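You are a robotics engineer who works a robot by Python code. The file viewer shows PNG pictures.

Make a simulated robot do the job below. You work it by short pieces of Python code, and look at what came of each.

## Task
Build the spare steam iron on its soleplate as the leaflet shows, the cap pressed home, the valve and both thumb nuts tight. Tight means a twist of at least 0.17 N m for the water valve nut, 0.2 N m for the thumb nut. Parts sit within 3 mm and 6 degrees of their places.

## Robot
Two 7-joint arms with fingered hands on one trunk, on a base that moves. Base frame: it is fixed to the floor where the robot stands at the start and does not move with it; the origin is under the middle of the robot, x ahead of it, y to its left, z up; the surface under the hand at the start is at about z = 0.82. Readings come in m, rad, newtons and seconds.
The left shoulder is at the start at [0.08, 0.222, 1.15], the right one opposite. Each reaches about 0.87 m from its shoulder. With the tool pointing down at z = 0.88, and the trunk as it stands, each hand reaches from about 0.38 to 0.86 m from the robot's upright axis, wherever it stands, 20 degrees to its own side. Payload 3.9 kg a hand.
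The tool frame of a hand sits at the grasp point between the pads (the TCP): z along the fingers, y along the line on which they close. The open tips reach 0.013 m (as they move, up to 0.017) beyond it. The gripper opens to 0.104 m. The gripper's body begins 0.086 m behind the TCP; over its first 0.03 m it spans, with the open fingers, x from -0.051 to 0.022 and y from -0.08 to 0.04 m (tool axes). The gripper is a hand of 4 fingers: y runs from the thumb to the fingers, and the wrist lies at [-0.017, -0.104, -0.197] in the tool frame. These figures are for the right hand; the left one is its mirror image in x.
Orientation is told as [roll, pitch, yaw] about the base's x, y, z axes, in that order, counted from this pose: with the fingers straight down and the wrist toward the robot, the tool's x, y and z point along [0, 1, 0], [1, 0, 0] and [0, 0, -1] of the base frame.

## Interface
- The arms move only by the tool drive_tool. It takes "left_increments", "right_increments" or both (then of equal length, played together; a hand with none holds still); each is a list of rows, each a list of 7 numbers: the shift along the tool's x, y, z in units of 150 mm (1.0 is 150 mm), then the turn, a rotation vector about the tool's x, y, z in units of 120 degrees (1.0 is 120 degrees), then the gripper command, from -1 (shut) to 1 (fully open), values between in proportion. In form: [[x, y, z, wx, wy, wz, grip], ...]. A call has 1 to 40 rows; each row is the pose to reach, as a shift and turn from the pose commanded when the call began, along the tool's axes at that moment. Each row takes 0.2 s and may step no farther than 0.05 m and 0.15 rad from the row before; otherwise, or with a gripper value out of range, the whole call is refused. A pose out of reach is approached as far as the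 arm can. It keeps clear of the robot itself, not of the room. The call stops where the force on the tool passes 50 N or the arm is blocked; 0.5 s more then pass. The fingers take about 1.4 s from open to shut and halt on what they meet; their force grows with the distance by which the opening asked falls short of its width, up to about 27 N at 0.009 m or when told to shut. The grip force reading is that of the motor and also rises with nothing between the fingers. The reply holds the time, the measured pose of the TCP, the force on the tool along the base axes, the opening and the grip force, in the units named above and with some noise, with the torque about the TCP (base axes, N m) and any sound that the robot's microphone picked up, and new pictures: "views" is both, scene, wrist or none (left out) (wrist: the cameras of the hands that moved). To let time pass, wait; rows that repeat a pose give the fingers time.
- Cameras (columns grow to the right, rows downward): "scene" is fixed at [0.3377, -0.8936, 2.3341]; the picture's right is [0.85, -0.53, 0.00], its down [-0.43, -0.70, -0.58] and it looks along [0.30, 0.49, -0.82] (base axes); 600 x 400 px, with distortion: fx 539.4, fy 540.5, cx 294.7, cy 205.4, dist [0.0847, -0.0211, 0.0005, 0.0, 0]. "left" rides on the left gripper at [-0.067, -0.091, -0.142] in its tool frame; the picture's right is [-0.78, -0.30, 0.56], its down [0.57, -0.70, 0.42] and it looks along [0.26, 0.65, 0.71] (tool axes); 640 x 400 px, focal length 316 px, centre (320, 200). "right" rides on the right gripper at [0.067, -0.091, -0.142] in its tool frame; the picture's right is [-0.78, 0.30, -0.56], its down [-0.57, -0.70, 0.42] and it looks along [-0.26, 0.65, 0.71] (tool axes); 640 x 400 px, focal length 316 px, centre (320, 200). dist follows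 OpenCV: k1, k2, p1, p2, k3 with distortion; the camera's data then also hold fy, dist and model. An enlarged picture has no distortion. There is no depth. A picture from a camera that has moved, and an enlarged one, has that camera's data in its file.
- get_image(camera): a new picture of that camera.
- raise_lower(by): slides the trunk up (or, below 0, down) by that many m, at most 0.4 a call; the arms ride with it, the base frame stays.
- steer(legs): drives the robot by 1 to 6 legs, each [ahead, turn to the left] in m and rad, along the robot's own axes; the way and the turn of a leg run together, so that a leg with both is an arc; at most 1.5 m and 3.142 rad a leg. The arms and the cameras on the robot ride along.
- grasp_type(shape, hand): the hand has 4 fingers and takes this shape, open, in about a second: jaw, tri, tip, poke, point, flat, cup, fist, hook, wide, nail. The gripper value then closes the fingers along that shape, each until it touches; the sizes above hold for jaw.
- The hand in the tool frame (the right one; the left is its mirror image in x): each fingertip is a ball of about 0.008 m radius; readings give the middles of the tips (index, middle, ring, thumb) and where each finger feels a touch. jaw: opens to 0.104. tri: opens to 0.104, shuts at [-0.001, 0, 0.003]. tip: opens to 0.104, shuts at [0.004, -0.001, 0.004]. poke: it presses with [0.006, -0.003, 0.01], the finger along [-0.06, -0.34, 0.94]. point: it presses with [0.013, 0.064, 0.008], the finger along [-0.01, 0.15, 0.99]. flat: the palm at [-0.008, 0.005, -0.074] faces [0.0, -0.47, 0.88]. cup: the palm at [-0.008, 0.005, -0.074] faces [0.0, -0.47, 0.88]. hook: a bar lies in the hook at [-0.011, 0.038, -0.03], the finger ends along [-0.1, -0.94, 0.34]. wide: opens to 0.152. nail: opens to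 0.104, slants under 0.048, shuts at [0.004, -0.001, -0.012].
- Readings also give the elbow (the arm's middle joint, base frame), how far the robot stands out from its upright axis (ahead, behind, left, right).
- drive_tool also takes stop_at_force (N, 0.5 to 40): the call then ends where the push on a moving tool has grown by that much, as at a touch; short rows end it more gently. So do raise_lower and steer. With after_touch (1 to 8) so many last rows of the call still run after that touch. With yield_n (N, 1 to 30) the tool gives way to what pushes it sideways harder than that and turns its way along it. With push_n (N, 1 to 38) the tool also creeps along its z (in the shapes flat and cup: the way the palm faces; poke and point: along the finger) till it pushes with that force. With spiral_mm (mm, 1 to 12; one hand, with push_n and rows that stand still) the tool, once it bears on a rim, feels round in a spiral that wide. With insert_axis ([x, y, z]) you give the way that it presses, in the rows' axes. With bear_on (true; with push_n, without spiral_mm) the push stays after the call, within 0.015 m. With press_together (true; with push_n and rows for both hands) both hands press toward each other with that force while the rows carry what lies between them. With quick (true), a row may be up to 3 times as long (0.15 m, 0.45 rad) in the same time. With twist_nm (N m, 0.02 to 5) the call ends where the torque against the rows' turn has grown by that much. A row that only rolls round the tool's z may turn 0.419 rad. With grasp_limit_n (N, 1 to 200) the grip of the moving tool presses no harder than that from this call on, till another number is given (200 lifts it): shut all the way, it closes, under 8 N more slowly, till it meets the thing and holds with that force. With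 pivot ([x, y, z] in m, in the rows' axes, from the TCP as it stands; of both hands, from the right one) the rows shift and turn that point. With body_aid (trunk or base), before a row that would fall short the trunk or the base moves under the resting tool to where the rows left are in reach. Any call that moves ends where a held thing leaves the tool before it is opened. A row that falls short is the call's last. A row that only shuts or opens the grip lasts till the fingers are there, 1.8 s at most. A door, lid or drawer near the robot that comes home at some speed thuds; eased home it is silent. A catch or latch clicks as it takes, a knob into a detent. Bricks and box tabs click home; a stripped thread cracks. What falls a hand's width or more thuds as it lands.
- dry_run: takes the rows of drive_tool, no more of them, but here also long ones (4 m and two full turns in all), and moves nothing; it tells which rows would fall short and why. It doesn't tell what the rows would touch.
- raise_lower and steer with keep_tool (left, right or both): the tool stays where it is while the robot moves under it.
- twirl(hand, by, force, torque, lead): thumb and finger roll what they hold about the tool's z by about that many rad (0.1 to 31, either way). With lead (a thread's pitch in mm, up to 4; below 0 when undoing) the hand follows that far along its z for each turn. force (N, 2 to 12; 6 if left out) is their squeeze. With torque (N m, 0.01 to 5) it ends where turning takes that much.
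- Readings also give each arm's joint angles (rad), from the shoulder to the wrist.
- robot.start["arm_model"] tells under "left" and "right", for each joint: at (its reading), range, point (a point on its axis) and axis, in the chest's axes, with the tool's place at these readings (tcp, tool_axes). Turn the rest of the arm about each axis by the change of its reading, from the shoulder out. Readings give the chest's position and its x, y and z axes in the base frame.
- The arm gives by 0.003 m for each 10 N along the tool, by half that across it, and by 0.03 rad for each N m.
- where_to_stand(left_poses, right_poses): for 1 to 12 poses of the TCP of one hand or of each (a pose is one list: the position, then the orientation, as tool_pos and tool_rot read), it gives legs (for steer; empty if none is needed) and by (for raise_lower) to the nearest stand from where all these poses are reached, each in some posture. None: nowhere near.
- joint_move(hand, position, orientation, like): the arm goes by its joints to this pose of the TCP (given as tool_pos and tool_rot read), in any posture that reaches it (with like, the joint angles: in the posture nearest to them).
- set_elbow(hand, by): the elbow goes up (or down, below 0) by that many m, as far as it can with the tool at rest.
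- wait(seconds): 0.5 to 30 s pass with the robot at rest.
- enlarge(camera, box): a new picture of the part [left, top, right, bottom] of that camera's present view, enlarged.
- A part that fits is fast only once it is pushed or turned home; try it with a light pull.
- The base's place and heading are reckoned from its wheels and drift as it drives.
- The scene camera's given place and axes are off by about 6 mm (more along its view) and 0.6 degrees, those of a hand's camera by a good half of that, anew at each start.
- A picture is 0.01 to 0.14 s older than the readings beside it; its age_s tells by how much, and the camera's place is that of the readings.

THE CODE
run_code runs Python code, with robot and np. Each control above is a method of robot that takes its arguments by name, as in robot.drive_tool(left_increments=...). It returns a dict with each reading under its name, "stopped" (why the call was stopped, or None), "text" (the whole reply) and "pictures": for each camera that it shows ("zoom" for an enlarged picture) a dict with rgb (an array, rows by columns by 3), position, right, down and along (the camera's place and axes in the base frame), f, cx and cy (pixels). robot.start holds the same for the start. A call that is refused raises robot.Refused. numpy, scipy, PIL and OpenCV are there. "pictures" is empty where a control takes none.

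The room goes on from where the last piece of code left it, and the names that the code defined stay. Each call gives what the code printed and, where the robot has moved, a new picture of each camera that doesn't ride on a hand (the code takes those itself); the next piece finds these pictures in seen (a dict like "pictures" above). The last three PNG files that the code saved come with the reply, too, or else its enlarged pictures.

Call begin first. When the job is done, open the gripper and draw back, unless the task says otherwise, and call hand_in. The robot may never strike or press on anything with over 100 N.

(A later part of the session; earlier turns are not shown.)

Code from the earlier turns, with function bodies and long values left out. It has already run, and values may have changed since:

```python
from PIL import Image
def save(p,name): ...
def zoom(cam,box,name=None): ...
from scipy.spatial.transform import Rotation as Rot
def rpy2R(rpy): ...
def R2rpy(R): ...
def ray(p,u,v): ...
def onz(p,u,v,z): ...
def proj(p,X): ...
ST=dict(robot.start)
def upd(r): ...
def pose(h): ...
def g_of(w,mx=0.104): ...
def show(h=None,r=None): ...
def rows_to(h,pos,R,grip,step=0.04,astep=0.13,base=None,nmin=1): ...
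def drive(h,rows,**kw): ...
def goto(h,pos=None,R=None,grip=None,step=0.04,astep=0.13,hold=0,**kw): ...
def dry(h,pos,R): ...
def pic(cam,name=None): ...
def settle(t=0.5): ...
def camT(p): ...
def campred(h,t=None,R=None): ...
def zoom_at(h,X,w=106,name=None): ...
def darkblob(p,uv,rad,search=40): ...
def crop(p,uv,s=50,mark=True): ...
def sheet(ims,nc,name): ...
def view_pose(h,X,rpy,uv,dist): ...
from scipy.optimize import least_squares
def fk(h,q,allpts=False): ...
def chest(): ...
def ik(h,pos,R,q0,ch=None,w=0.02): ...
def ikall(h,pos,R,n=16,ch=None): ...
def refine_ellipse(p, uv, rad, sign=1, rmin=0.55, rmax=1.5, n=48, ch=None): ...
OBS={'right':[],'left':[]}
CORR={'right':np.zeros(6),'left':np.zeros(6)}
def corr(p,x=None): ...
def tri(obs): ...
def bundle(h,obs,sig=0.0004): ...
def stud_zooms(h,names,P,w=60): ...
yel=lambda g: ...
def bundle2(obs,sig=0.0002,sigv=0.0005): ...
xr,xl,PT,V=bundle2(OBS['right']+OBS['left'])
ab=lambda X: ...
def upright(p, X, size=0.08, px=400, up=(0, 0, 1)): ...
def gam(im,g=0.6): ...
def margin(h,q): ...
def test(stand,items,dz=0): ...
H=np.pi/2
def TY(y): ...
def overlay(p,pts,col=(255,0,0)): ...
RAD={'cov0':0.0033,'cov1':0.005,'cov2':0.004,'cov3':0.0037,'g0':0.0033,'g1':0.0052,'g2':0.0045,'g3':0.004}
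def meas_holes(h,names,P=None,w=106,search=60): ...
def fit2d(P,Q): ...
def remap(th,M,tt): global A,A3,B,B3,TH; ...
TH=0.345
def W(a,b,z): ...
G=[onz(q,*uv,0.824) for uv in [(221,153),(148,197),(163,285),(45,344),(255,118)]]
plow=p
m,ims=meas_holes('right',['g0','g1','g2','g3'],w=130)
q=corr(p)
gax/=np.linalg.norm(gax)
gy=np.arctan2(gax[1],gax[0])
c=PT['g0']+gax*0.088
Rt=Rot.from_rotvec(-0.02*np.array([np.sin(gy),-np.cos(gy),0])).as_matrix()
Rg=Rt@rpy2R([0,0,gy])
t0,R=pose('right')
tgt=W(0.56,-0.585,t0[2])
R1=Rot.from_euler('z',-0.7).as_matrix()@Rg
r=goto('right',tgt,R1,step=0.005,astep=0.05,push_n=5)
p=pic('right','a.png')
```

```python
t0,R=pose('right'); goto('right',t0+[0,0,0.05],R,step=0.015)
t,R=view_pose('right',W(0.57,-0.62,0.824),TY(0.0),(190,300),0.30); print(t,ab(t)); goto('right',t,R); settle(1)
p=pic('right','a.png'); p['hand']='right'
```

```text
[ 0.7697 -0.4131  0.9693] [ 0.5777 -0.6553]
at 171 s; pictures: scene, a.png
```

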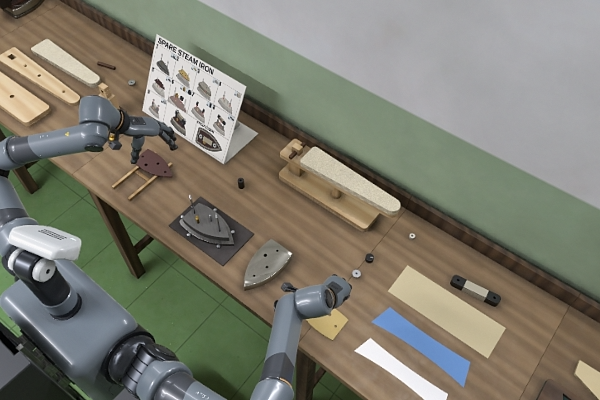

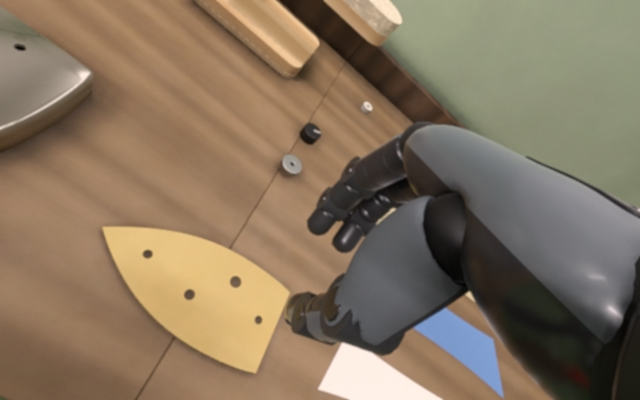

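```python
ZT=0.8205; ZG=0.8255
q=corr(p)
for n,uv in zip(['g3','g2','g1','g0'],[(147,254),(189,294),(235,281),(258,320)]): PT[n]=onz(q,*uv,ZG)
m,ims=meas_holes('right',['g0','g1','g2','g3'],w=106); 
for n in m: PT[n]=m[n][2]; print(n,PT[n],ab(PT[n]))
def gframe(n0='g0',n1='g3'):
    ax=PT[n1]-PT[n0]; ax[2]=0; L=np.linalg.norm(ax); ax/=L; return ax,np.arctan2(ax[1],ax[0]),L
gax,gy,L=gframe(); print(gy-TH,L)
c=PT['g0']+gax*0.042; yaw=gy-H
print(dry('right',[c[0],c[1],0.835],[0,0,yaw]))
goto('right',[c[0],c[1],0.90],[0,0,yaw],grip=g_of(0.1)); goto('right',[c[0],c[1],0.845],[0,0,yaw],step=0.02); settle(); show('right'); print(ST['right_fingertips'])
print(dry('right',W(0.475,-0.55,0.835),TY(-H)))
p=pic('right'); p['hand']='right'; t0,R=pose('right')
Image.fromarray(overlay(p,[PT['g%d'%i] for i in range(4)]+[np.r_[(t0+R@np.array(f))[:2],ZG] for f in ST['right_fingertips']])).save('a.png')
```

```text
g0 [ 0.7842 -0.438   0.8255] [ 0.5826 -0.6836]
g1 [ 0.7898 -0.3976  0.8255] [ 0.602  -0.6477]
g2 [ 0.7517 -0.3805  0.8255] [ 0.5723 -0.6184]
g3 [ 0.7462 -0.3325  0.8255] [ 0.5837 -0.5715]
1.5611379797474487 0.1120689294164344
every row is in reach
right fingertips at the last pose, as now bent (base frame): [[0.793, -0.382, 0.831], [0.799, -0.401, 0.831], [0.775, -0.43, 0.889], [0.746, -0.408, 0.832]]
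right t 173.1 pos [ 0.7728 -0.4011  0.8442] rot [-0.002 -0.003  0.34 ] F [0.2, 0.7, 0.9] T [-0.02, 0.02, 0.01] w 0.0947 gf 0.0 | stopped: None
[[0.0118, 0.0568, 0.0028], [-0.0112, 0.0582, 0.0043], [-0.03, -0.007, -0.0542], [0.0006, -0.0582, 0.0023]]
every row is in reach
right fingertips at the last pose, as now bent (base frame): [[0.666, -0.399, 0.832], [0.645, -0.408, 0.831], [0.604, -0.354, 0.889], [0.615, -0.295, 0.833]]
at 173 s; pictures: scene, a.png
```

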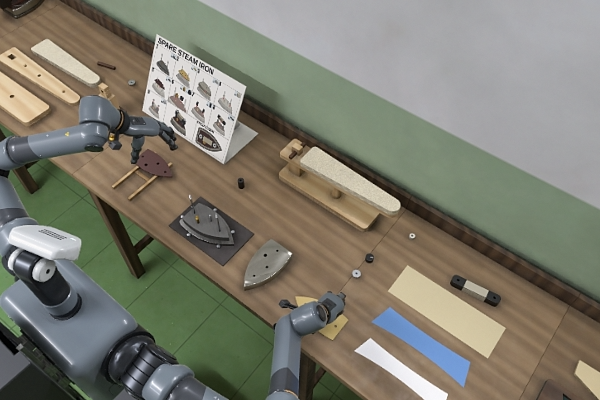

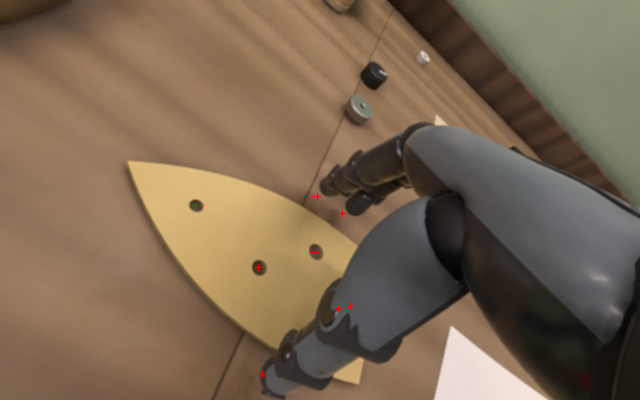

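```python
print(proj(corr(p),PT['g3']))
r=goto('right',[c[0],c[1],0.826],[0,0,yaw],step=0.001,stop_at_force=3); show('right'); print(r.get('right_touch'))
r=drive('right',[[0,0,0,0,0,0,-1]]*3,grasp_limit_n=12); show('right'); print(r.get('right_touch'),ST['right_fingertips'])
p1=pic('right','a.png')
t0,R=pose('right'); r=goto('right',t0+[0,0,0.004],R,step=0.001,hold=3); show('right'); print(r.get('right_touch'),ST['right_fingertips'])
p2=pic('right','b.png')
```

```text
[194.6608 205.087 ]
STOPPED: stopped in row 16 (right hand): the force on the tool changed by as much as was asked; the commanded pose now lies on the row's line, as far along as the tool got
right t 176.8 pos [ 0.7693 -0.3975  0.8321] rot [-0.006 -0.01   0.35 ] F [0.5, 0.6, 1.0] T [0.05, -0.01, 0.0] w 0.0947 gf 0.0 | stopped: stopped in row 16 (right hand): the force on the tool changed by as much as was asked; the commanded pose now lies on the row's line, as far along as the tool got
[None, [-0.0082, 0.0611, 0.0115], None, None]
right t 178.3 pos [ 0.7688 -0.3978  0.8341] rot [ 0.001 -0.005  0.347] F [-0.6, 1.0, 4.7] T [-0.01, 0.03, -0.03] w 0.0768 gf 6.5 | stopped: None
[[0.0112, 0.044, 0.0109], [-0.0111, 0.0445, 0.0102], None, [0.0003, -0.0422, 0.0101]] [[0.0115, 0.047, 0.0051], [-0.0112, 0.0471, 0.0038], [-0.03, -0.0057, -0.0576], [-0.0007, -0.0429, 0.0028]]
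right t 180.0 pos [ 0.7695 -0.3984  0.8365] rot [ 0.001 -0.003  0.347] F [0.3, 0.3, 0.4] T [0.01, 0.02, 0.02] w 0.0668 gf 12.1 | stopped: None
[[0.0078, 0.0451, 0.0127], [-0.0155, 0.0458, 0.0123], None, [-0.0048, -0.0411, 0.0124]] [[0.0109, 0.0414, 0.0034], [-0.011, 0.046, 0.0044], [-0.0304, -0.0045, -0.0632], [0.0001, -0.0385, 0.0027]]
at 180 s; pictures: scene, a.png, b.png
```

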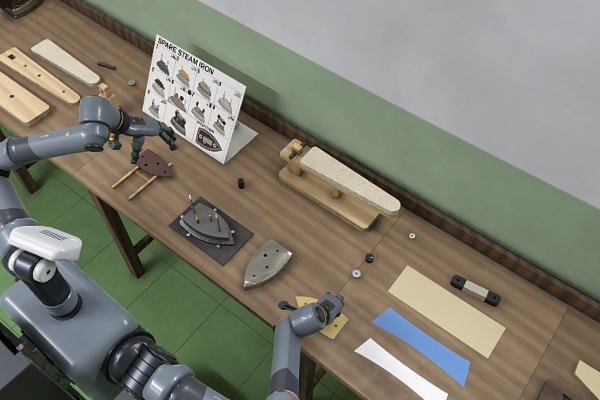

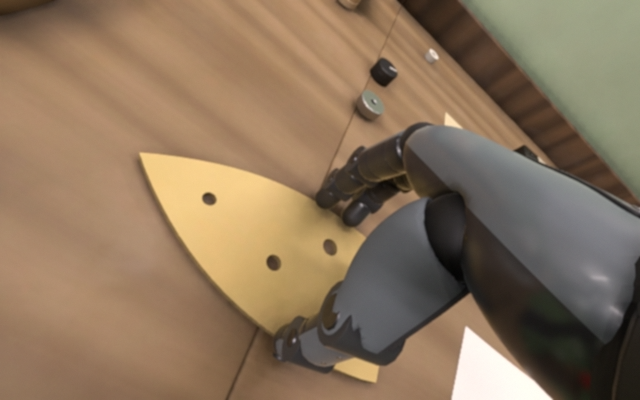

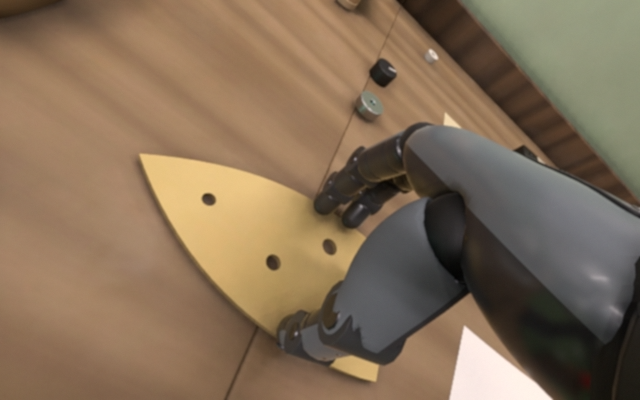

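```python
t0,R=pose('right'); r=goto('right',t0+[0,0,0.004],R,step=0.001,hold=2); settle(2); show('right'); print(ST.get('right_touch'),ST['right_fingertips'])
p3=pic('right','a.png'); 
save({'rgb':gam(zoom('right',[270,170,400,250])['rgb'])},'b.png'); save({'rgb':gam(zoom('right',[230,295,360,375])['rgb'])},'c.png')
```

```text
right t 183.5 pos [ 0.7687 -0.3981  0.8395] rot [ 0.001 -0.003  0.347] F [0.0, -0.4, -0.4] T [-0.02, 0.02, 0.01] w 0.0668 gf 12.3 | stopped: None
[[0.0067, 0.0451, 0.0121], [-0.015, 0.0464, 0.0118], None, [-0.0057, -0.0415, 0.0116]] [[0.0109, 0.0414, 0.0034], [-0.011, 0.046, 0.0044], [-0.0304, -0.0045, -0.0632], [0.0001, -0.0385, 0.0027]]
at 184 s; pictures: scene, a.png, b.png, c.png
```

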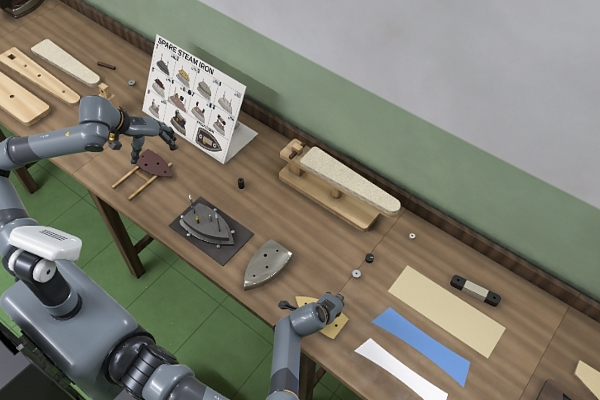

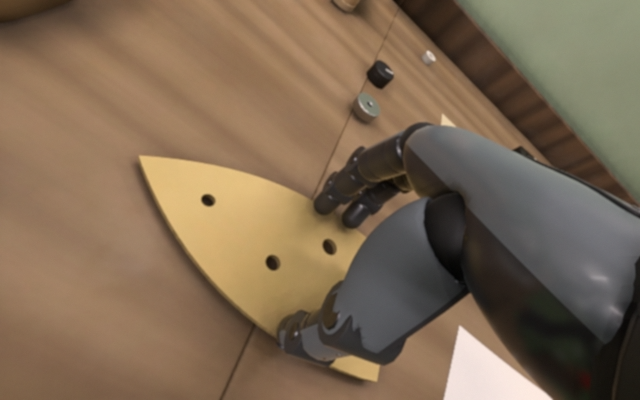

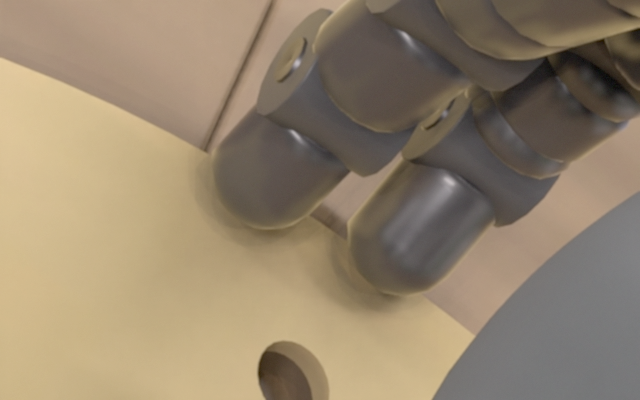

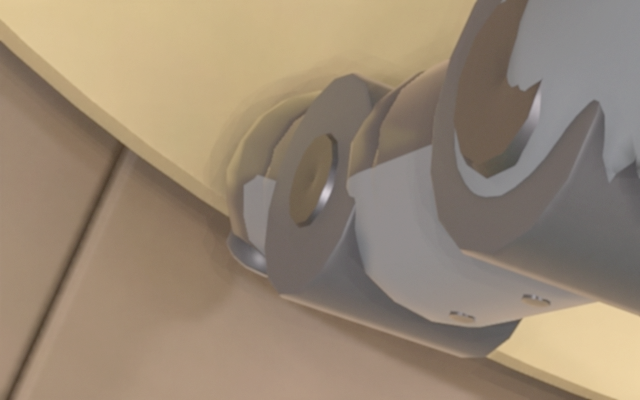

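```python
def in_tool(p,uv,zt):
    q=corr(p); t,R=p['tcp']; o,d=ray(q,*uv); o=R.T@(o-t); d=R.T@d
    return o+d*(zt-o[2])/d[2]
def held_holes(h,guess,zt,w=106,search=60):
    t,R=pose(h); m,ims=meas_holes(h,list(guess),P={n:t+R@np.array(x) for n,x in guess.items()},w=w,search=search)
    return {n:in_tool(v[0],v[1],zt) for n,v in m.items()},m,ims
p3['hand']='right'; p3['tcp']=pose('right')
gs={n:in_tool(p3,uv,0.011) for n,uv in [('g3',(208,200)),('g2',(272,262)),('g1',(329,246))]}
gs,m,ims=held_holes('right',gs,0.011); print(gs, np.linalg.norm(gs['g3']-gs['g1']),np.hypot(0.1120-0.0360,0.019))
LOC={'0':np.array([0,0.]),'1':np.array([0.0360,-0.0190]),'2':np.array([0.0648,0.0109]),'3':np.array([0.1120,0])}
def plate_in_tool(gs):
    # returns origin (hole 0) and axis in tool frame; tool z is down so mirror the lateral coordinate
    P=[LOC[n[-1]]*[1,-1] for n in gs]; th,M,t,res=fit2d(P,list(gs.values())); return t,th,res
o,th,res=plate_in_tool(gs); print(o,th,res*1000)
t0,R=pose('right')
Rn=rpy2R([0,0,TH-H+th]); print((Rn@np.array([np.cos(th),np.sin(th),0])),A3)
tn=W(0.472-0.040,-0.555,0)-Rn@np.r_[o,0]; tn[2]=0.8395; print(ab(tn)); print(dry('right',tn,Rn))
```

```text
{'g3': array([0.0686, 0.0023, 0.011 ]), 'g2': array([ 0.021 , -0.0078,  0.011 ]), 'g1': array([-0.0085,  0.0232,  0.011 ])} 0.07986767046160344 0.07833900688673556
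[-0.044   0.0044] -0.016615802127828927 [[ 0.5339 -0.2035]
 [ 0.3486 -0.2122]
 [-0.8825  0.4157]]
[0.9374 0.3482 0.    ] [0.9374 0.3482 0.    ]
[ 0.476  -0.5513]
every row is in reach
right fingertips at the last pose, as now bent (base frame): [[0.663, -0.387, 0.836], [0.643, -0.398, 0.836], [0.609, -0.356, 0.903], [0.626, -0.316, 0.837]]
at 184 s; pictures: scene, 314_zoom.png, 315_zoom.png, 316_zoom.png
```

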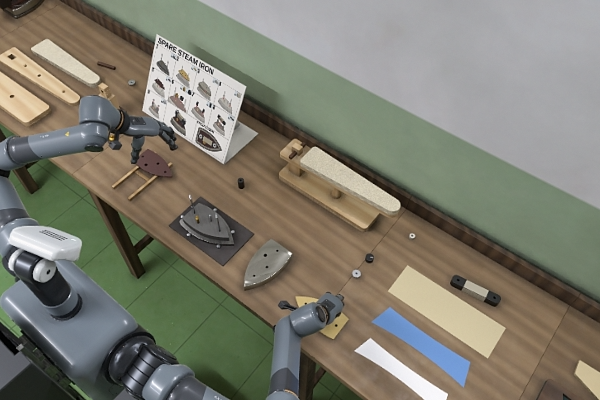

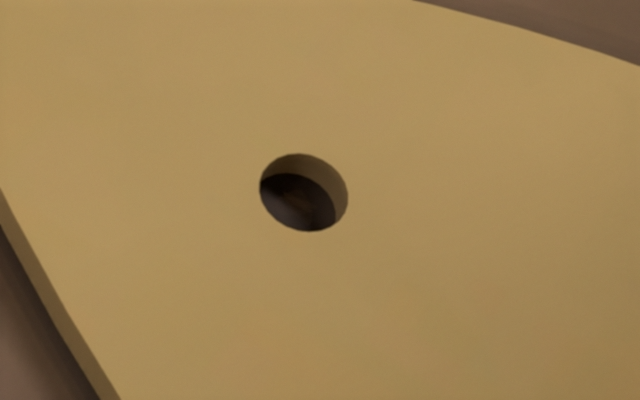

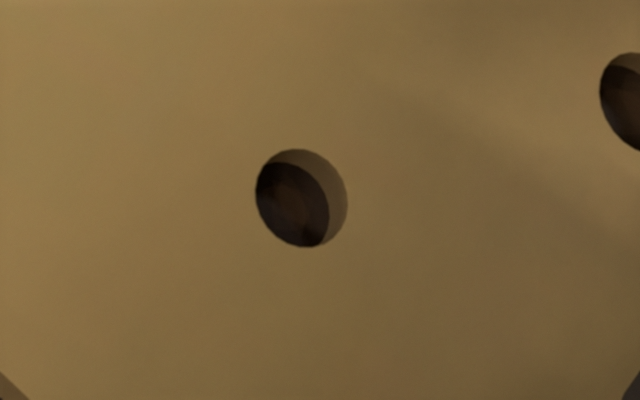

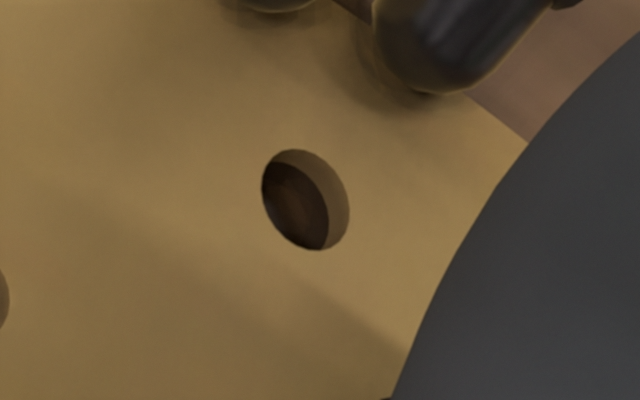

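```python
mid=W(0.535,-0.585,0.8395)
r=goto('right',mid,Rn,step=0.008,astep=0.05); show('right'); print(r.get('right_touch'))
if r.get('right_touch') and ST['right_grip_width']>0.06:
    r=goto('right',tn,Rn,step=0.006); settle(); show('right'); print(r.get('right_touch'))
p=pic('right','a.png'); p['hand']='right'; p['tcp']=pose('right')
Image.fromarray(overlay(p,[W(0.472,b,0.8225) for b in np.arange(-0.7,-0.4,0.02)])).save('a.png')
```

```text
right t 190.3 pos [ 0.7054 -0.3612  0.838 ] rot [-0.004 -0.004 -1.233] F [-0.8, -0.4, -0.1] T [0.0, 0.0, 0.01] w 0.0666 gf 12.0 | stopped: None
[[0.0068, 0.0452, 0.0118], [-0.0159, 0.0457, 0.0118], None, [-0.0048, -0.0408, 0.012]]
right t 193.6 pos [ 0.6378 -0.3528  0.8407] rot [ 0.002  0.002 -1.229] F [-0.5, 0.0, 0.2] T [0.0, 0.01, -0.02] w 0.0666 gf 11.5 | stopped: None
[[0.0068, 0.0456, 0.0121], [-0.0158, 0.0459, 0.0127], None, [-0.0055, -0.041, 0.0117]]
at 194 s; pictures: scene, a.png
```

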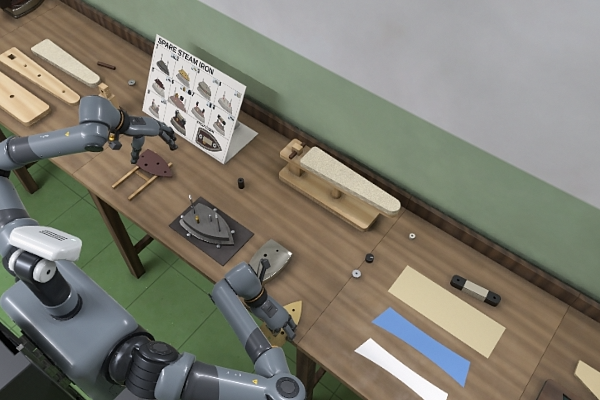

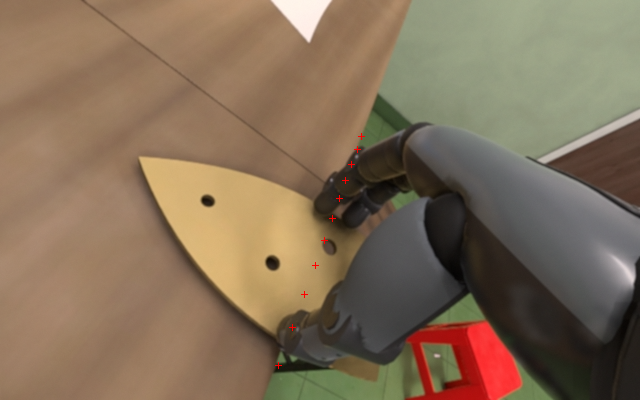

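```python
tn2=tn+0.003*A3
goto('right',tn2,Rn)
r=goto('right',np.r_[tn2[:2],0.830],Rn,step=0.001,stop_at_force=2); show('right'); print(r.get('right_touch'))
r=drive('right',[[0,0,0,0,0,0,g_of(w)] for w in [0.066,0.072,0.078,0.085,0.092,0.1,0.104]]); show('right')
p=pic('right','a.png')
t0,R=pose('right'); goto('right',t0+[0,0,0.06],R,step=0.01); pic('right','b.png')
```

```text
STOPPED: stopped in row 8 (right hand): the force on the tool changed by as much as was asked; the commanded pose now lies on the row's line, as far along as the tool got
right t 196.3 pos [ 0.6406 -0.3489  0.8354] rot [-0.001 -0.003 -1.232] F [-0.4, -0.6, 1.2] T [-0.03, -0.06, -0.01] w 0.0666 gf 11.9 | stopped: stopped in row 8 (right hand): the force on the tool changed by as much as was asked; the commanded pose now lies on the row's line, as far along as the tool got
[[0.008, 0.0443, 0.0117], [-0.0161, 0.0458, 0.0116], None, [-0.0057, -0.0409, 0.0121]]
right t 208.4 pos [ 0.6407 -0.3488  0.8352] rot [-0.001 -0.002 -1.23 ] F [0.2, -0.5, 0.0] T [-0.02, -0.03, 0.01] w 0.0932 gf 0.0 | stopped: None
at 211 s; pictures: scene, a.png, b.png
```

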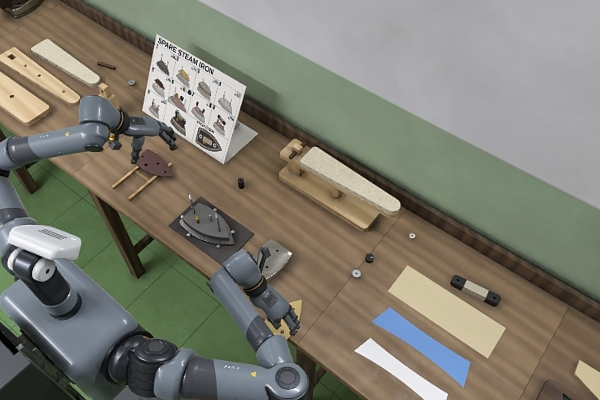

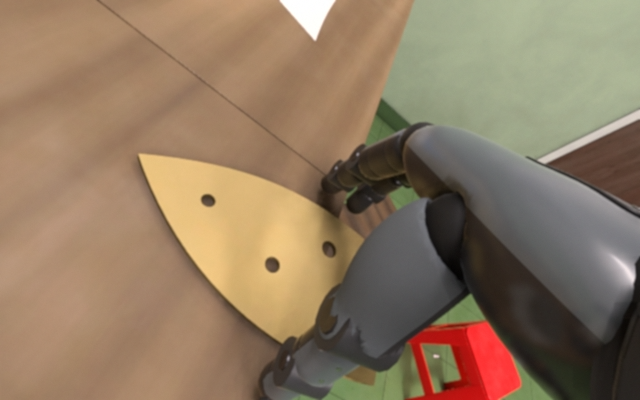

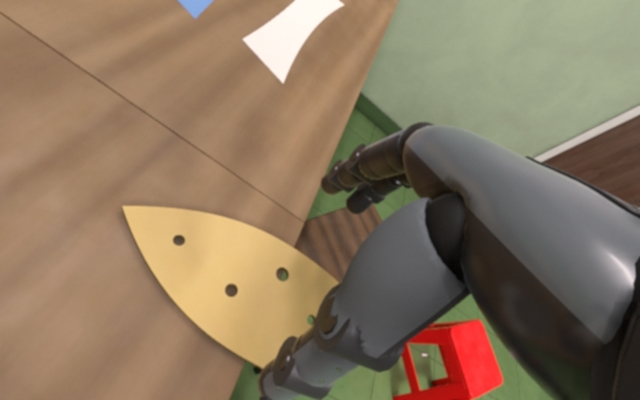

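```python
p=pic('right'); p['hand']='right'; q=corr(p)
for n,uv in zip(['g3','g2','g1','g0'],[(179,240),(231,290),(282,274),(312,320)]): PT[n]=onz(q,*uv,ZG)
goto('right',W(0.48,-0.56,0.96),TY(-H)); goto('right',W(0.50,-0.58,0.96),TY(0)); 
print(dry('right',W(0.455,-0.555,0.90),TY(H)))
goto('right',W(0.455,-0.555,0.90),TY(H)); settle(1); show('right')
m,ims=meas_holes('right',['g0','g1','g2','g3'],w=106,search=90); sheet(ims,4,'b.png')
for n in m: print(n,ab(PT[n]),ab(m[n][2]))
p=pic('right','a.png'); p['hand']='right'
```

```text
right hand would fall short: row 1, 2, 3, 4, 5, 6, 7, 8, 9 (row 1: joint 4, 6 at its end (1 is at the shoulder); short by 0.005 m and 0.192 rad; another posture of the arm reaches the last pose; with body_aid the robot looks for a place from which the rows are in reach)
right fingertips at the last pose, as now bent (base frame): [[0.587, -0.311, 0.898], [0.608, -0.302, 0.897], [0.649, -0.358, 0.955], [0.64, -0.419, 0.899]]
right t 217.2 pos [ 0.6535 -0.3616  0.958 ] rot [-0.007  0.008 -0.961] F [-0.3, -0.1, -0.5] T [0.0, -0.02, 0.03] w 0.0932 gf 0.0 | stopped: None
g0 [ 0.4381 -0.5515] [ 0.4389 -0.5496]
g1 [ 0.4745 -0.5708] [ 0.4745 -0.5691]
g2 [ 0.5039 -0.5412] [ 0.504  -0.5396]
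g3 [ 0.5503 -0.553 ] [ 0.5507 -0.5514]
at 219 s; pictures: scene, b.png, a.png
```

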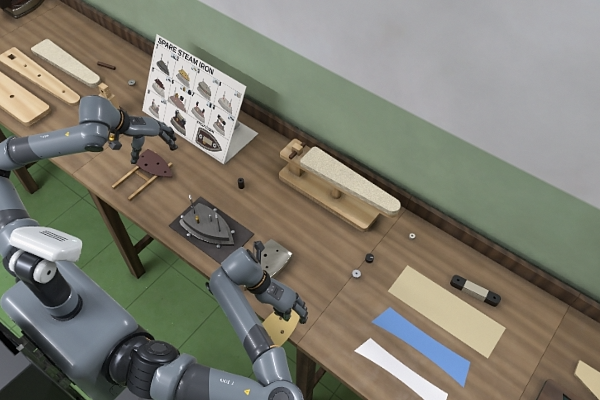

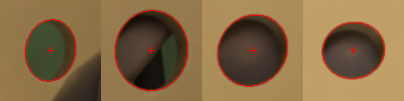

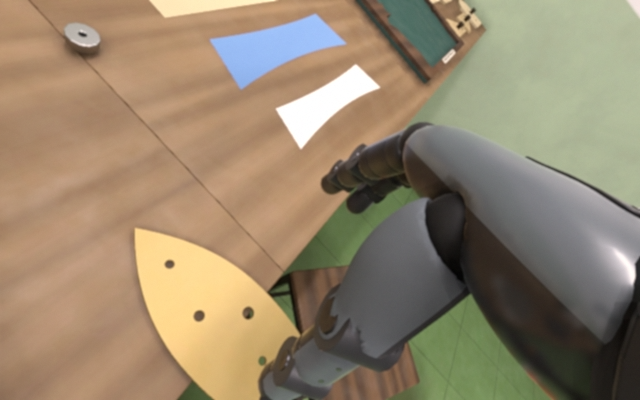

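```python
for n in m: PT[n]=m[n][2]
def go(h,pos=None,R=None,**kw):
    p0,Rc=pose(h)
    if pos is None: pos=p0
    if R is None: R=Rc
    R=np.array(R,float); R=rpy2R(R) if R.shape==(3,) else R
    d=dry(h,pos,R)
    if not d.startswith('every row'): raise RuntimeError(d)
    r=goto(h,pos,R,**kw); t,Rr=pose(h); e=np.linalg.norm(t-pos); ea=np.linalg.norm(Rot.from_matrix(Rr.T@R).as_rotvec())
    if not r['stopped'] and (e>0.004 or ea>0.02): print('OFF by',e,ea,r['text'][-300:])
    return r
print(ST['right_joint angles'])
go('right',W(0.62,-0.60,0.95),TY(-1.3)); go('right',W(0.62,-0.62,0.95),TY(0)); go('right',W(0.58,-0.60,0.95),TY(H)); go('right',W(0.455,-0.552,0.90),TY(H)); settle(1); show('right'); print(ST['right_joint angles'])
m,ims=meas_holes('right',['g0','g1','g2','g3'],w=106,search=90); sheet(ims,4,'b.png')
for n in m: print(n,ab(PT[n]),ab(m[n][2]))
p=pic('right','a.png'); p['hand']='right'
```

```text
[0.866, 1.468, -0.899, 2.51, 1.131, -2.012, 2.443]
right t 230.4 pos [ 0.6191 -0.357   0.9011] rot [ 0.003 -0.007  1.926] F [-0.1, 1.0, 0.1] T [0.0, 0.01, 0.01] w 0.0932 gf 0.0 | stopped: None
[0.834, 1.824, -0.984, 2.203, 2.347, -0.997, -1.262]
g0 [ 0.4389 -0.5496] [ 0.4375 -0.5527]
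g1 [ 0.4745 -0.5691] [ 0.4732 -0.5723]
g2 [ 0.504  -0.5396] [ 0.5088 -0.5336]
g3 [ 0.5507 -0.5514] [ 0.5441 -0.5434]
at 232 s; pictures: scene, b.png, a.png
```

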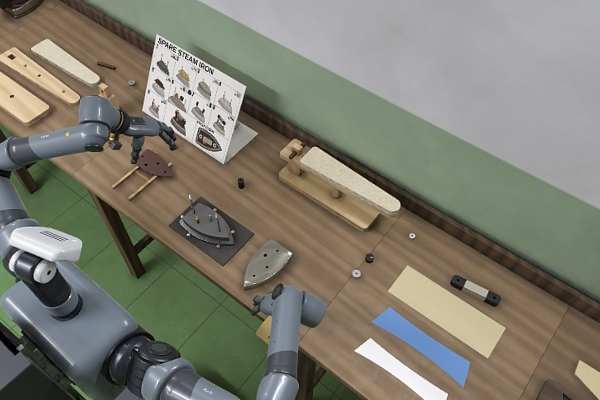

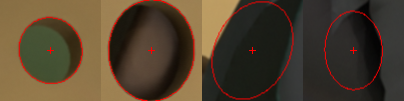

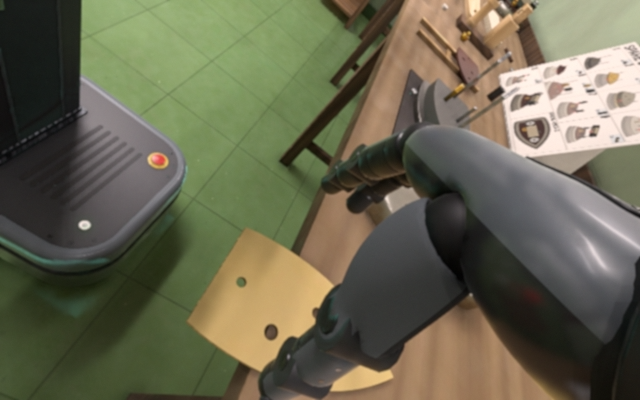

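```python
PT['g0']=W(0.438,-0.551,0.824); PT['g1']=W(0.474,-0.5707,0.824); PT['g2']=W(0.5035,-0.541,0.824); PT['g3']=W(0.550,-0.553,0.824)
O2=[(m[n][0],'E'+n,m[n][1]) for n in ['g0','g1']]
allims=[]
def visible(h,X):
    u,v=proj(campred(h),X)
    if h=='left': u=640-u
    return 15<u and 15<v<385 and u<(318 if v<300 else 318-(v-300)*0.8)
def calview(h,names,O,tag):
    settle(1); nn=[n for n in names if visible(h,PT[n])]
    mm,ims=meas_holes(h,nn,w=130,search=50); allims.extend(ims)
    for n in mm: O.append((mm[n][0],tag+n,mm[n][1])); 
    print([ (n,np.round((mm[n][2]-PT[n])[:2]*1000,1).tolist()) for n in mm])
gn=['g0','g1','g2','g3']
for pos,y in [(W(0.57,-0.56,0.87),H),(W(0.56,-0.60,0.90),0.8),(W(0.52,-0.62,0.87),0.0),(W(0.50,-0.63,0.86),-0.7),(W(0.46,-0.58,0.86),-1.3)]:
    try: go('right',pos,TY(y)); calview('right',gn,O2,'E')
    except RuntimeError as e: print(str(e)[:200])
sheet(allims,10,'a.png')
```

```text
[('g0', [0.3, -0.4]), ('g1', [-0.1, -0.3]), ('g2', [-0.2, -0.4]), ('g3', [0.0, 0.1])]
[('g0', [-0.4, -1.0]), ('g1', [-0.5, -1.0]), ('g2', [-0.4, -0.9]), ('g3', [0.1, -0.4])]
[('g0', [0.3, -1.8]), ('g1', [-0.1, -1.8]), ('g2', [-0.1, -2.0]), ('g3', [0.2, -1.6])]
[('g1', [-0.5, -0.3]), ('g2', [-0.4, -0.3]), ('g3', [0.1, 0.1])]
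[('g1', [-0.7, 0.9]), ('g2', [-0.6, 1.0]), ('g3', [-0.3, 1.4])]
at 253 s; pictures: scene, a.png
```

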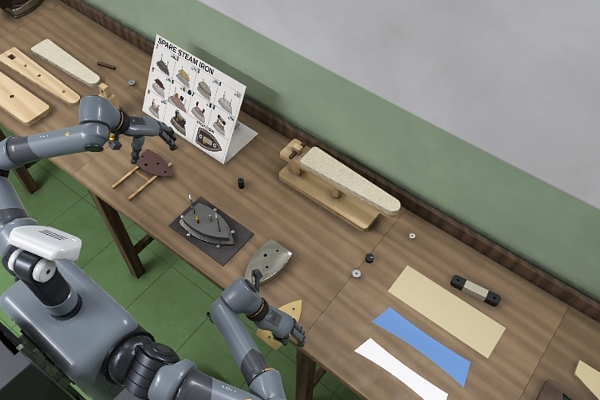

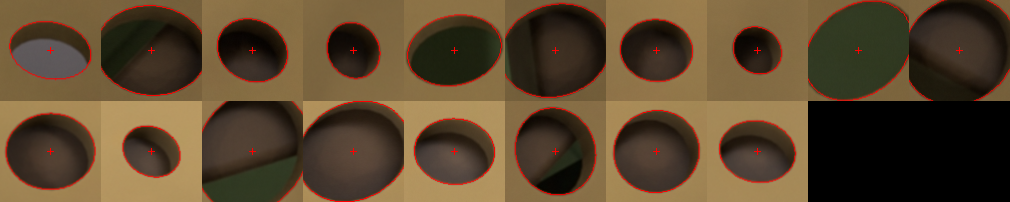

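```python
def bundle3(obs,zfix={},sig=0.0002,sigv=0.0007):
    names=sorted(set(o[1] for o in obs)); X0=np.array([tri([(corr(o[0]),o[2]) for o in obs if o[1]==n])[0] for n in names])
    vid=[]; key=lambda o:(o[0]['hand'],)+tuple(np.round(o[0]['position'],3))
    for o in obs:
        if key(o) not in vid: vid.append(key(o))
    nP=len(names)*3; zi=[names.index(n) for n in zfix]; zv=np.array(list(zfix.values()))
    Rs=np.array([camT(o[0])[1] for o in obs]); Cs=np.array([o[0]['position'] for o in obs]); isr=np.array([o[0]['hand']=='right' for o in obs])
    xy=np.array([[(o[2][0]-o[0]['cx'])/o[0]['f'],(o[2][1]-o[0]['cy'])/o[0]['f']] for o in obs]); pi=[names.index(o[1]) for o in obs]; vi=[vid.index(key(o)) for o in obs]
    def f(x):
        X=x[12:12+nP].reshape(-1,3); V=x[12+nP:].reshape(-1,3)
        c=np.where(isr[:,None],x[:6],x[6:12]); Pc=np.einsum('nji,nj->ni',Rs,X[pi]-Cs-V[vi])-c[:,:3]; Pc=Rot.from_rotvec(-c[:,3:]).apply(Pc)
        r=(Pc[:,:2]-xy*Pc[:,2:])/sig
        return np.r_[r.ravel(),V.ravel()/sigv,x[:3]/0.003,x[3:6]/0.006,x[6:9]/0.003,x[9:12]/0.006,(X[zi,2]-zv)/0.0007]
    s=least_squares(f,np.r_[CORR['right'],CORR['left'],X0.ravel(),np.zeros(len(vid)*3)],x_scale=0.001)
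    cov=np.linalg.inv(s.jac.T@s.jac); sd=np.sqrt(np.diag(cov)); r=s.fun[:2*len(obs)]*sig*1000
    print('R',s.x[:6],sd[:6]); print('L',s.x[6:12],sd[6:12]); print('rms',r.std(),'view shifts mm',s.x[12+nP:].reshape(-1,3).std(0)*1000)
    return s.x[:6],s.x[6:12],dict(zip(names,s.x[12:12+nP].reshape(-1,3))),s.x[12+nP:].reshape(-1,3)
ALLO=[o for o in OBS['right']+OBS['left'] if o[1]!='mat2']+O2
xr,xl,P2,V=bundle3(ALLO)
print({k:round(v[2],4) for k,v in P2.items()}); print(np.round(V[-6:]*1000,1), np.linalg.norm(P2['Eg3']-P2['Eg0']),np.linalg.norm(P2['g3']-P2['g0']),np.linalg.norm(P2['cov3']-P2['cov0']),np.linalg.norm(P2['rear']-P2['front']))
xr,xl,P2,V=bundle3(ALLO,{n:0.824 for n in ['Eg0','Eg3','g0','g3']})
print({k:round(v[2],4) for k,v in P2.items()}); print(np.round(V[-6:]*1000,1), np.linalg.norm(P2['Eg3']-P2['Eg0']),np.linalg.norm(P2['g3']-P2['g0']),np.linalg.norm(P2['cov3']-P2['cov0']),np.linalg.norm(P2['rear']-P2['front']))
```

```text
R [-0.0012 -0.0003  0.0013  0.0033 -0.0024 -0.0054] [0.0007 0.0006 0.0008 0.0016 0.0012 0.0015]
L [-0.0043 -0.0038 -0.0002  0.005  -0.0053  0.0033] [0.0007 0.0008 0.0009 0.0015 0.0012 0.0014]
rms 0.18349877763578265 view shifts mm [0.5287 0.5166 0.373 ]
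{'Eg0': np.float64(0.8225), 'Eg1': np.float64(0.8227), 'Eg2': np.float64(0.8228), 'Eg3': np.float64(0.823), 'cov0': np.float64(0.8491), 'cov1': np.float64(0.849), 'cov2': np.float64(0.8491), 'cov3': np.float64(0.8488), 'front': np.float64(0.9589), 'g0': np.float64(0.8259), 'g1': np.float64(0.8258), 'g2': np.float64(0.8252), 'g3': np.float64(0.8254), 'mat3': np.float64(0.8265), 'matc': np.float64(0.8263), 'p1': np.float64(0.8377), 'p2': np.float64(0.8363), 'p3': np.float64(0.8358), 'p4': np.float64(0.836), 'p5': np.float64(0.8371), 'p6': np.float64(0.8365), 'postL': np.float64(0.8589), 'rear': np.float64(0.9598), 's0': np.float64(0.8398), 's1': np.float64(0.8401), 's2': np.float64(0.8406), 'sa': np.float64(0.8403), 'sb': np.float64(0.8389), 'shaft': np.float64(0.8936), 'valve': np.float64(0.8948)}
[[-0.2  0.2 -0.1]
 [ 0.6 -0.6  0.3]
 [ 0.3  0.1 -0.4]
 [-0.7  1.2  0.5]
 [-0.1 -0.  -0.2]
 [ 0.1 -0.8  0. ]] 0.11274370979937953 0.11138668387764478 0.11224785943892121 0.11172971379761101
R [-0.0009 -0.0006  0.0012  0.003  -0.0027 -0.0055] [0.0005 0.0005 0.0008 0.0015 0.0012 0.0015]
L [-0.0045 -0.0039 -0.0004  0.0049 -0.0051  0.0032] [0.0007 0.0007 0.0008 0.0015 0.0012 0.0014]
rms 0.1834414156594247 view shifts mm [0.5238 0.5305 0.391 ]
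{'Eg0': np.float64(0.8237), 'Eg1': np.float64(0.8238), 'Eg2': np.float64(0.8238), 'Eg3': np.float64(0.824), 'cov0': np.float64(0.8493), 'cov1': np.float64(0.8493), 'cov2': np.float64(0.8494), 'cov3': np.float64(0.8491), 'front': np.float64(0.9593), 'g0': np.float64(0.8242), 'g1': np.float64(0.8243), 'g2': np.float64(0.8237), 'g3': np.float64(0.824), 'mat3': np.float64(0.8269), 'matc': np.float64(0.8266), 'p1': np.float64(0.838), 'p2': np.float64(0.8367), 'p3': np.float64(0.8361), 'p4': np.float64(0.8364), 'p5': np.float64(0.8374), 'p6': np.float64(0.8368), 'postL': np.float64(0.8591), 'rear': np.float64(0.9602), 's0': np.float64(0.84), 's1': np.float64(0.8403), 's2': np.float64(0.8408), 'sa': np.float64(0.8404), 'sb': np.float64(0.8391), 'shaft': np.float64(0.894), 'valve': np.float64(0.8952)}
[[-0.   0.3 -0.1]
 [ 0.4 -0.6  0.4]
 [ 0.3  0.2 -0.4]
 [-0.6  1.1  0.5]
 [-0.2 -0.1 -0.2]
 [ 0.1 -1.   0.1]] 0.1123584395107155 0.11199629996486016 0.11224320971820959 0.11167257191231196
at 253 s; pictures: none, as the robot has not moved
```

```python
CORR['right']=xr; CORR['left']=xl
for n in gn: PT[n]=P2['E'+n]
gax,gy,L=gframe(); print(ab(PT['g0']),gy-TH)
go('right',W(0.60,-0.62,0.92),TY(-1.2)); go('right',W(0.60,-0.62,0.92),TY(0)); go('right',W(0.56,-0.58,0.92),TY(H))
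c=PT['g0']+gax*0.014; yaw=gy+H; print(ab(c))
go('right',[c[0],c[1],0.89],[0,0,yaw]); go('right',[c[0],c[1],0.845],[0,0,yaw],step=0.015); settle(); show('right'); print(ST['right_fingertips'])
p=pic('right'); p['hand']='right'; t0,R=pose('right')
Image.fromarray(overlay(p,[PT['g%d'%i] for i in range(4)]+[np.r_[(t0+R@np.array(f))[:2],0.824] for f in ST['right_fingertips']])).save('a.png')
zoom('scene',[230,280,330,380],'b.png')
```

```text
[ 0.4379 -0.5513] -0.015334302823192203
[ 0.4519 -0.5515]
right t 265.5 pos [ 0.6155 -0.359   0.8443] rot [-0.003 -0.004  1.907] F [0.0, -0.2, -0.7] T [-0.01, -0.01, 0.05] w 0.0932 gf 0.1 | stopped: None
[[0.011, 0.0595, 0.0027], [-0.0106, 0.0598, 0.0038], [-0.0304, -0.0071, -0.0541], [0.0001, -0.061, 0.001]]
at 266 s; pictures: scene, a.png, b.png
```

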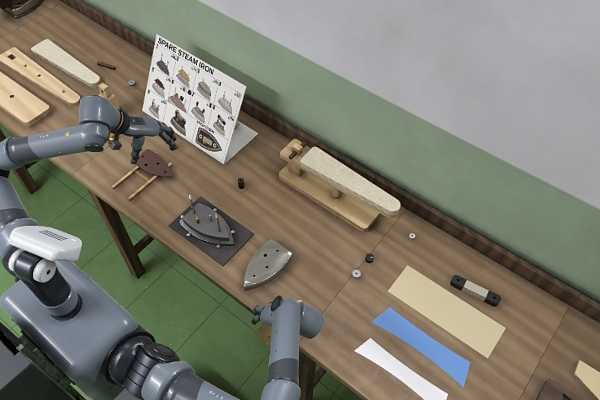

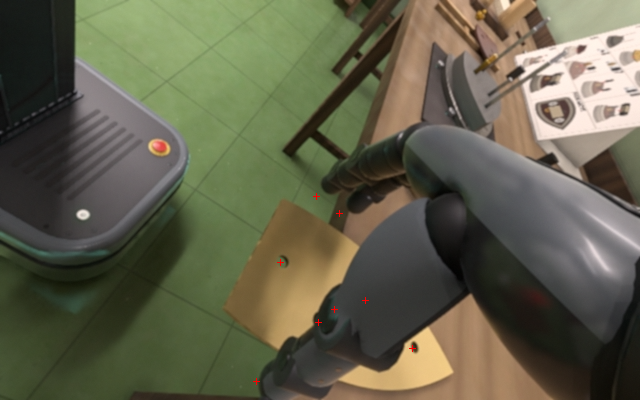

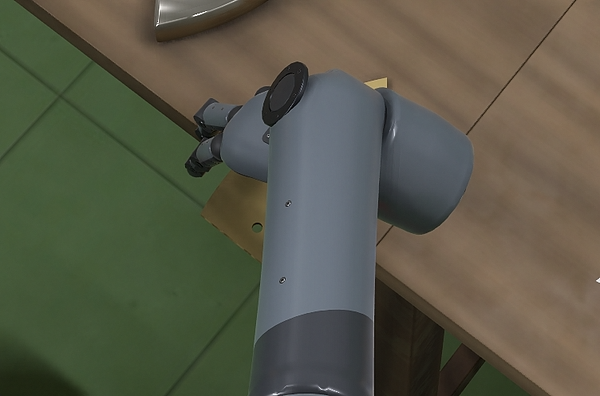

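```python
r=go('right',[c[0],c[1],0.8245],[0,0,yaw],step=0.0015,stop_at_force=2.5); show('right'); print(r.get('right_touch'))
if not r['stopped']:
    r=drive('right',[[0,0,0,0,0,0,-1]]*3,grasp_limit_n=7); settle(1); show('right'); print(ST.get('right_touch'),ST['right_fingertips'])
p=pic('right','a.png')
```

```text
right t 271.3 pos [ 0.6169 -0.359   0.8262] rot [-0.003 -0.005  1.916] F [-0.8, -0.1, 0.0] T [0.01, 0.03, 0.03] w 0.0932 gf 0.1 | stopped: None
[None, [-0.0182, 0.0599, 0.0071], None, None]
right t 273.9 pos [ 0.617  -0.3591  0.8262] rot [-0.003 -0.005  1.916] F [0.1, 0.0, 0.6] T [0.04, 0.0, 0.05] w 0.0842 gf 7.0 | stopped: None
[[0.0105, 0.0423, 0.004], [-0.0125, 0.0436, 0.0041], None, [-0.0003, -0.0438, 0.003]] [[0.0104, 0.0483, 0.0038], [-0.0113, 0.0492, 0.0043], [-0.0298, -0.005, -0.0641], [0.0004, -0.0515, 0.0027]]
at 274 s; pictures: scene, a.png
```

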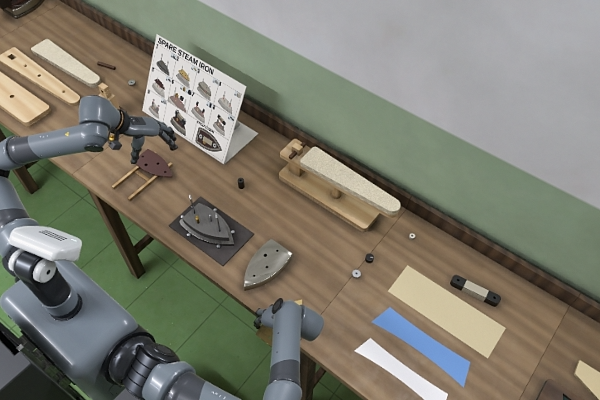

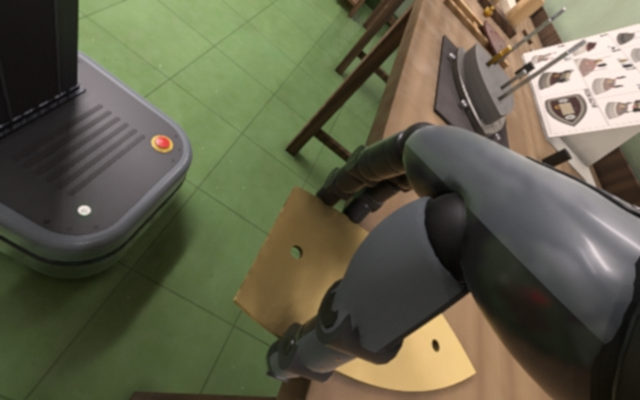

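```python
r=drive('right',[[0,0,0,0,0,0,-1]]*3,grasp_limit_n=18); settle(); show('right'); print(ST.get('right_touch'))
p=pic('right'); p['hand']='right'; p['tcp']=pose('right')
gs={n:in_tool(p,uv,0.002) for n,uv in [('g3',(435,345)),('g0',(296,252))]}
gs0,m,ims=held_holes('right',gs,0.002); print(gs0,np.linalg.norm(gs0['g3']-gs0['g0']))
t0,R=pose('right'); go('right',t0+[0,0,0.016],R,step=0.002); settle(); show('right'); print(ST.get('right_touch'))
gs1,m,ims2=held_holes('right',gs0,0.002); print(gs1,np.linalg.norm(gs1['g3']-gs1['g0'])); sheet(ims+ims2,4,'b.png')
t0,R=pose('right'); go('right',t0+0.09*A3+[0,0,0.004],R,step=0.01); settle(); show('right'); print(ST.get('right_touch'))
gs1,m,ims2=held_holes('right',gs0,0.002); print(gs1,np.linalg.norm(gs1['g3']-gs1['g0']))
p=pic('right','a.png')
```

```text
right t 275.1 pos [ 0.6169 -0.359   0.8262] rot [-0.004 -0.005  1.919] F [-0.6, -0.3, 0.6] T [0.01, 0.01, 0.05] w 0.0842 gf 18.0 | stopped: None
[[0.0108, 0.042, 0.0035], [-0.0125, 0.0441, 0.004], None, [-0.0003, -0.044, 0.0028]]
{'g3': array([-0.0973, -0.001 ,  0.002 ]), 'g0': array([ 0.015, -0.   ,  0.002])} 0.11230892699778179
right t 277.7 pos [ 0.6177 -0.3593  0.8406] rot [-0.003 -0.002  1.916] F [-0.1, 0.3, -0.4] T [0.0, 0.03, 0.01] w 0.0842 gf 18.3 | stopped: None
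[[0.0111, 0.0418, 0.0039], [-0.0109, 0.0446, 0.004], None, [-0.0001, -0.0439, 0.0031]]
{'g3': array([-0.0949, -0.0019,  0.002 ]), 'g0': array([ 0.0167, -0.0003,  0.002 ])} 0.11159604436607742
right t 280.6 pos [ 0.7004 -0.3281  0.8454] rot [-0.004  0.003  1.916] F [-0.2, -1.3, -0.7] T [0.02, 0.04, 0.02] w 0.0842 gf 17.7 | stopped: None
[[0.0108, 0.042, 0.0036], [-0.011, 0.0421, 0.0037], None, [0.0008, -0.0436, 0.0029]]
{'g3': array([-0.0936, -0.0035,  0.002 ]), 'g0': array([ 0.0154, -0.0004,  0.002 ])} 0.10906626542751802
at 281 s; pictures: scene, b.png, a.png
```

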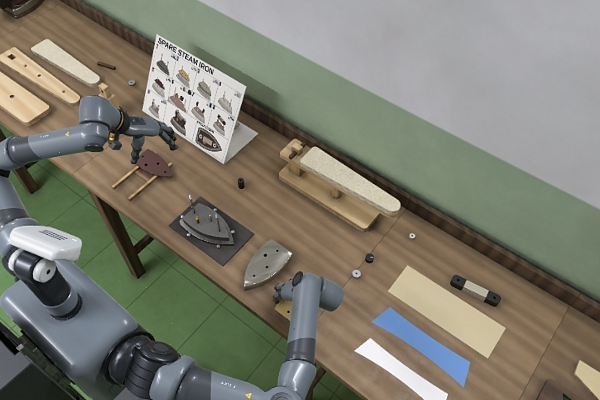

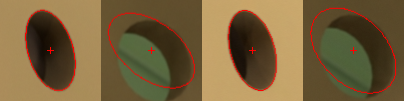

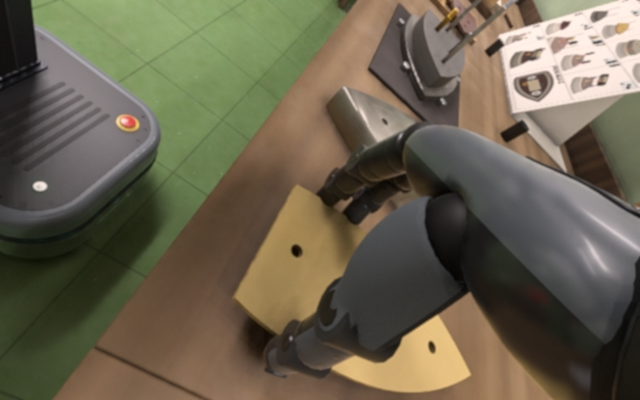

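```python
for i in range(3):
    settle(2); gs1,m,ims2=held_holes('right',gs0,0.002); print(ST['time'],gs1,ST['right_finger_force'],ST.get('right_touch'))
sheet(ims2,4,'b.png')
```

```text
282.6 {'g3': array([-0.0955, -0.0015,  0.002 ]), 'g0': array([ 0.0148, -0.0006,  0.002 ])} 17.5 [[0.0108, 0.0419, 0.0035], [-0.0108, 0.0429, 0.0036], None, [0.0005, -0.0439, 0.003]]
284.6 {'g3': array([-0.0955, -0.0015,  0.002 ]), 'g0': array([ 0.0148, -0.0006,  0.002 ])} 17.6 [[0.0119, 0.0415, 0.0035], [-0.0118, 0.043, 0.0045], None, [0.0, -0.0453, 0.0032]]
286.6 {'g3': array([-0.0955, -0.0015,  0.002 ]), 'g0': array([ 0.0148, -0.0006,  0.002 ])} 17.9 [[0.0112, 0.0424, 0.0047], [-0.0113, 0.043, 0.0045], None, [-0.0006, -0.0443, 0.0025]]
at 287 s; pictures: scene, b.png
```

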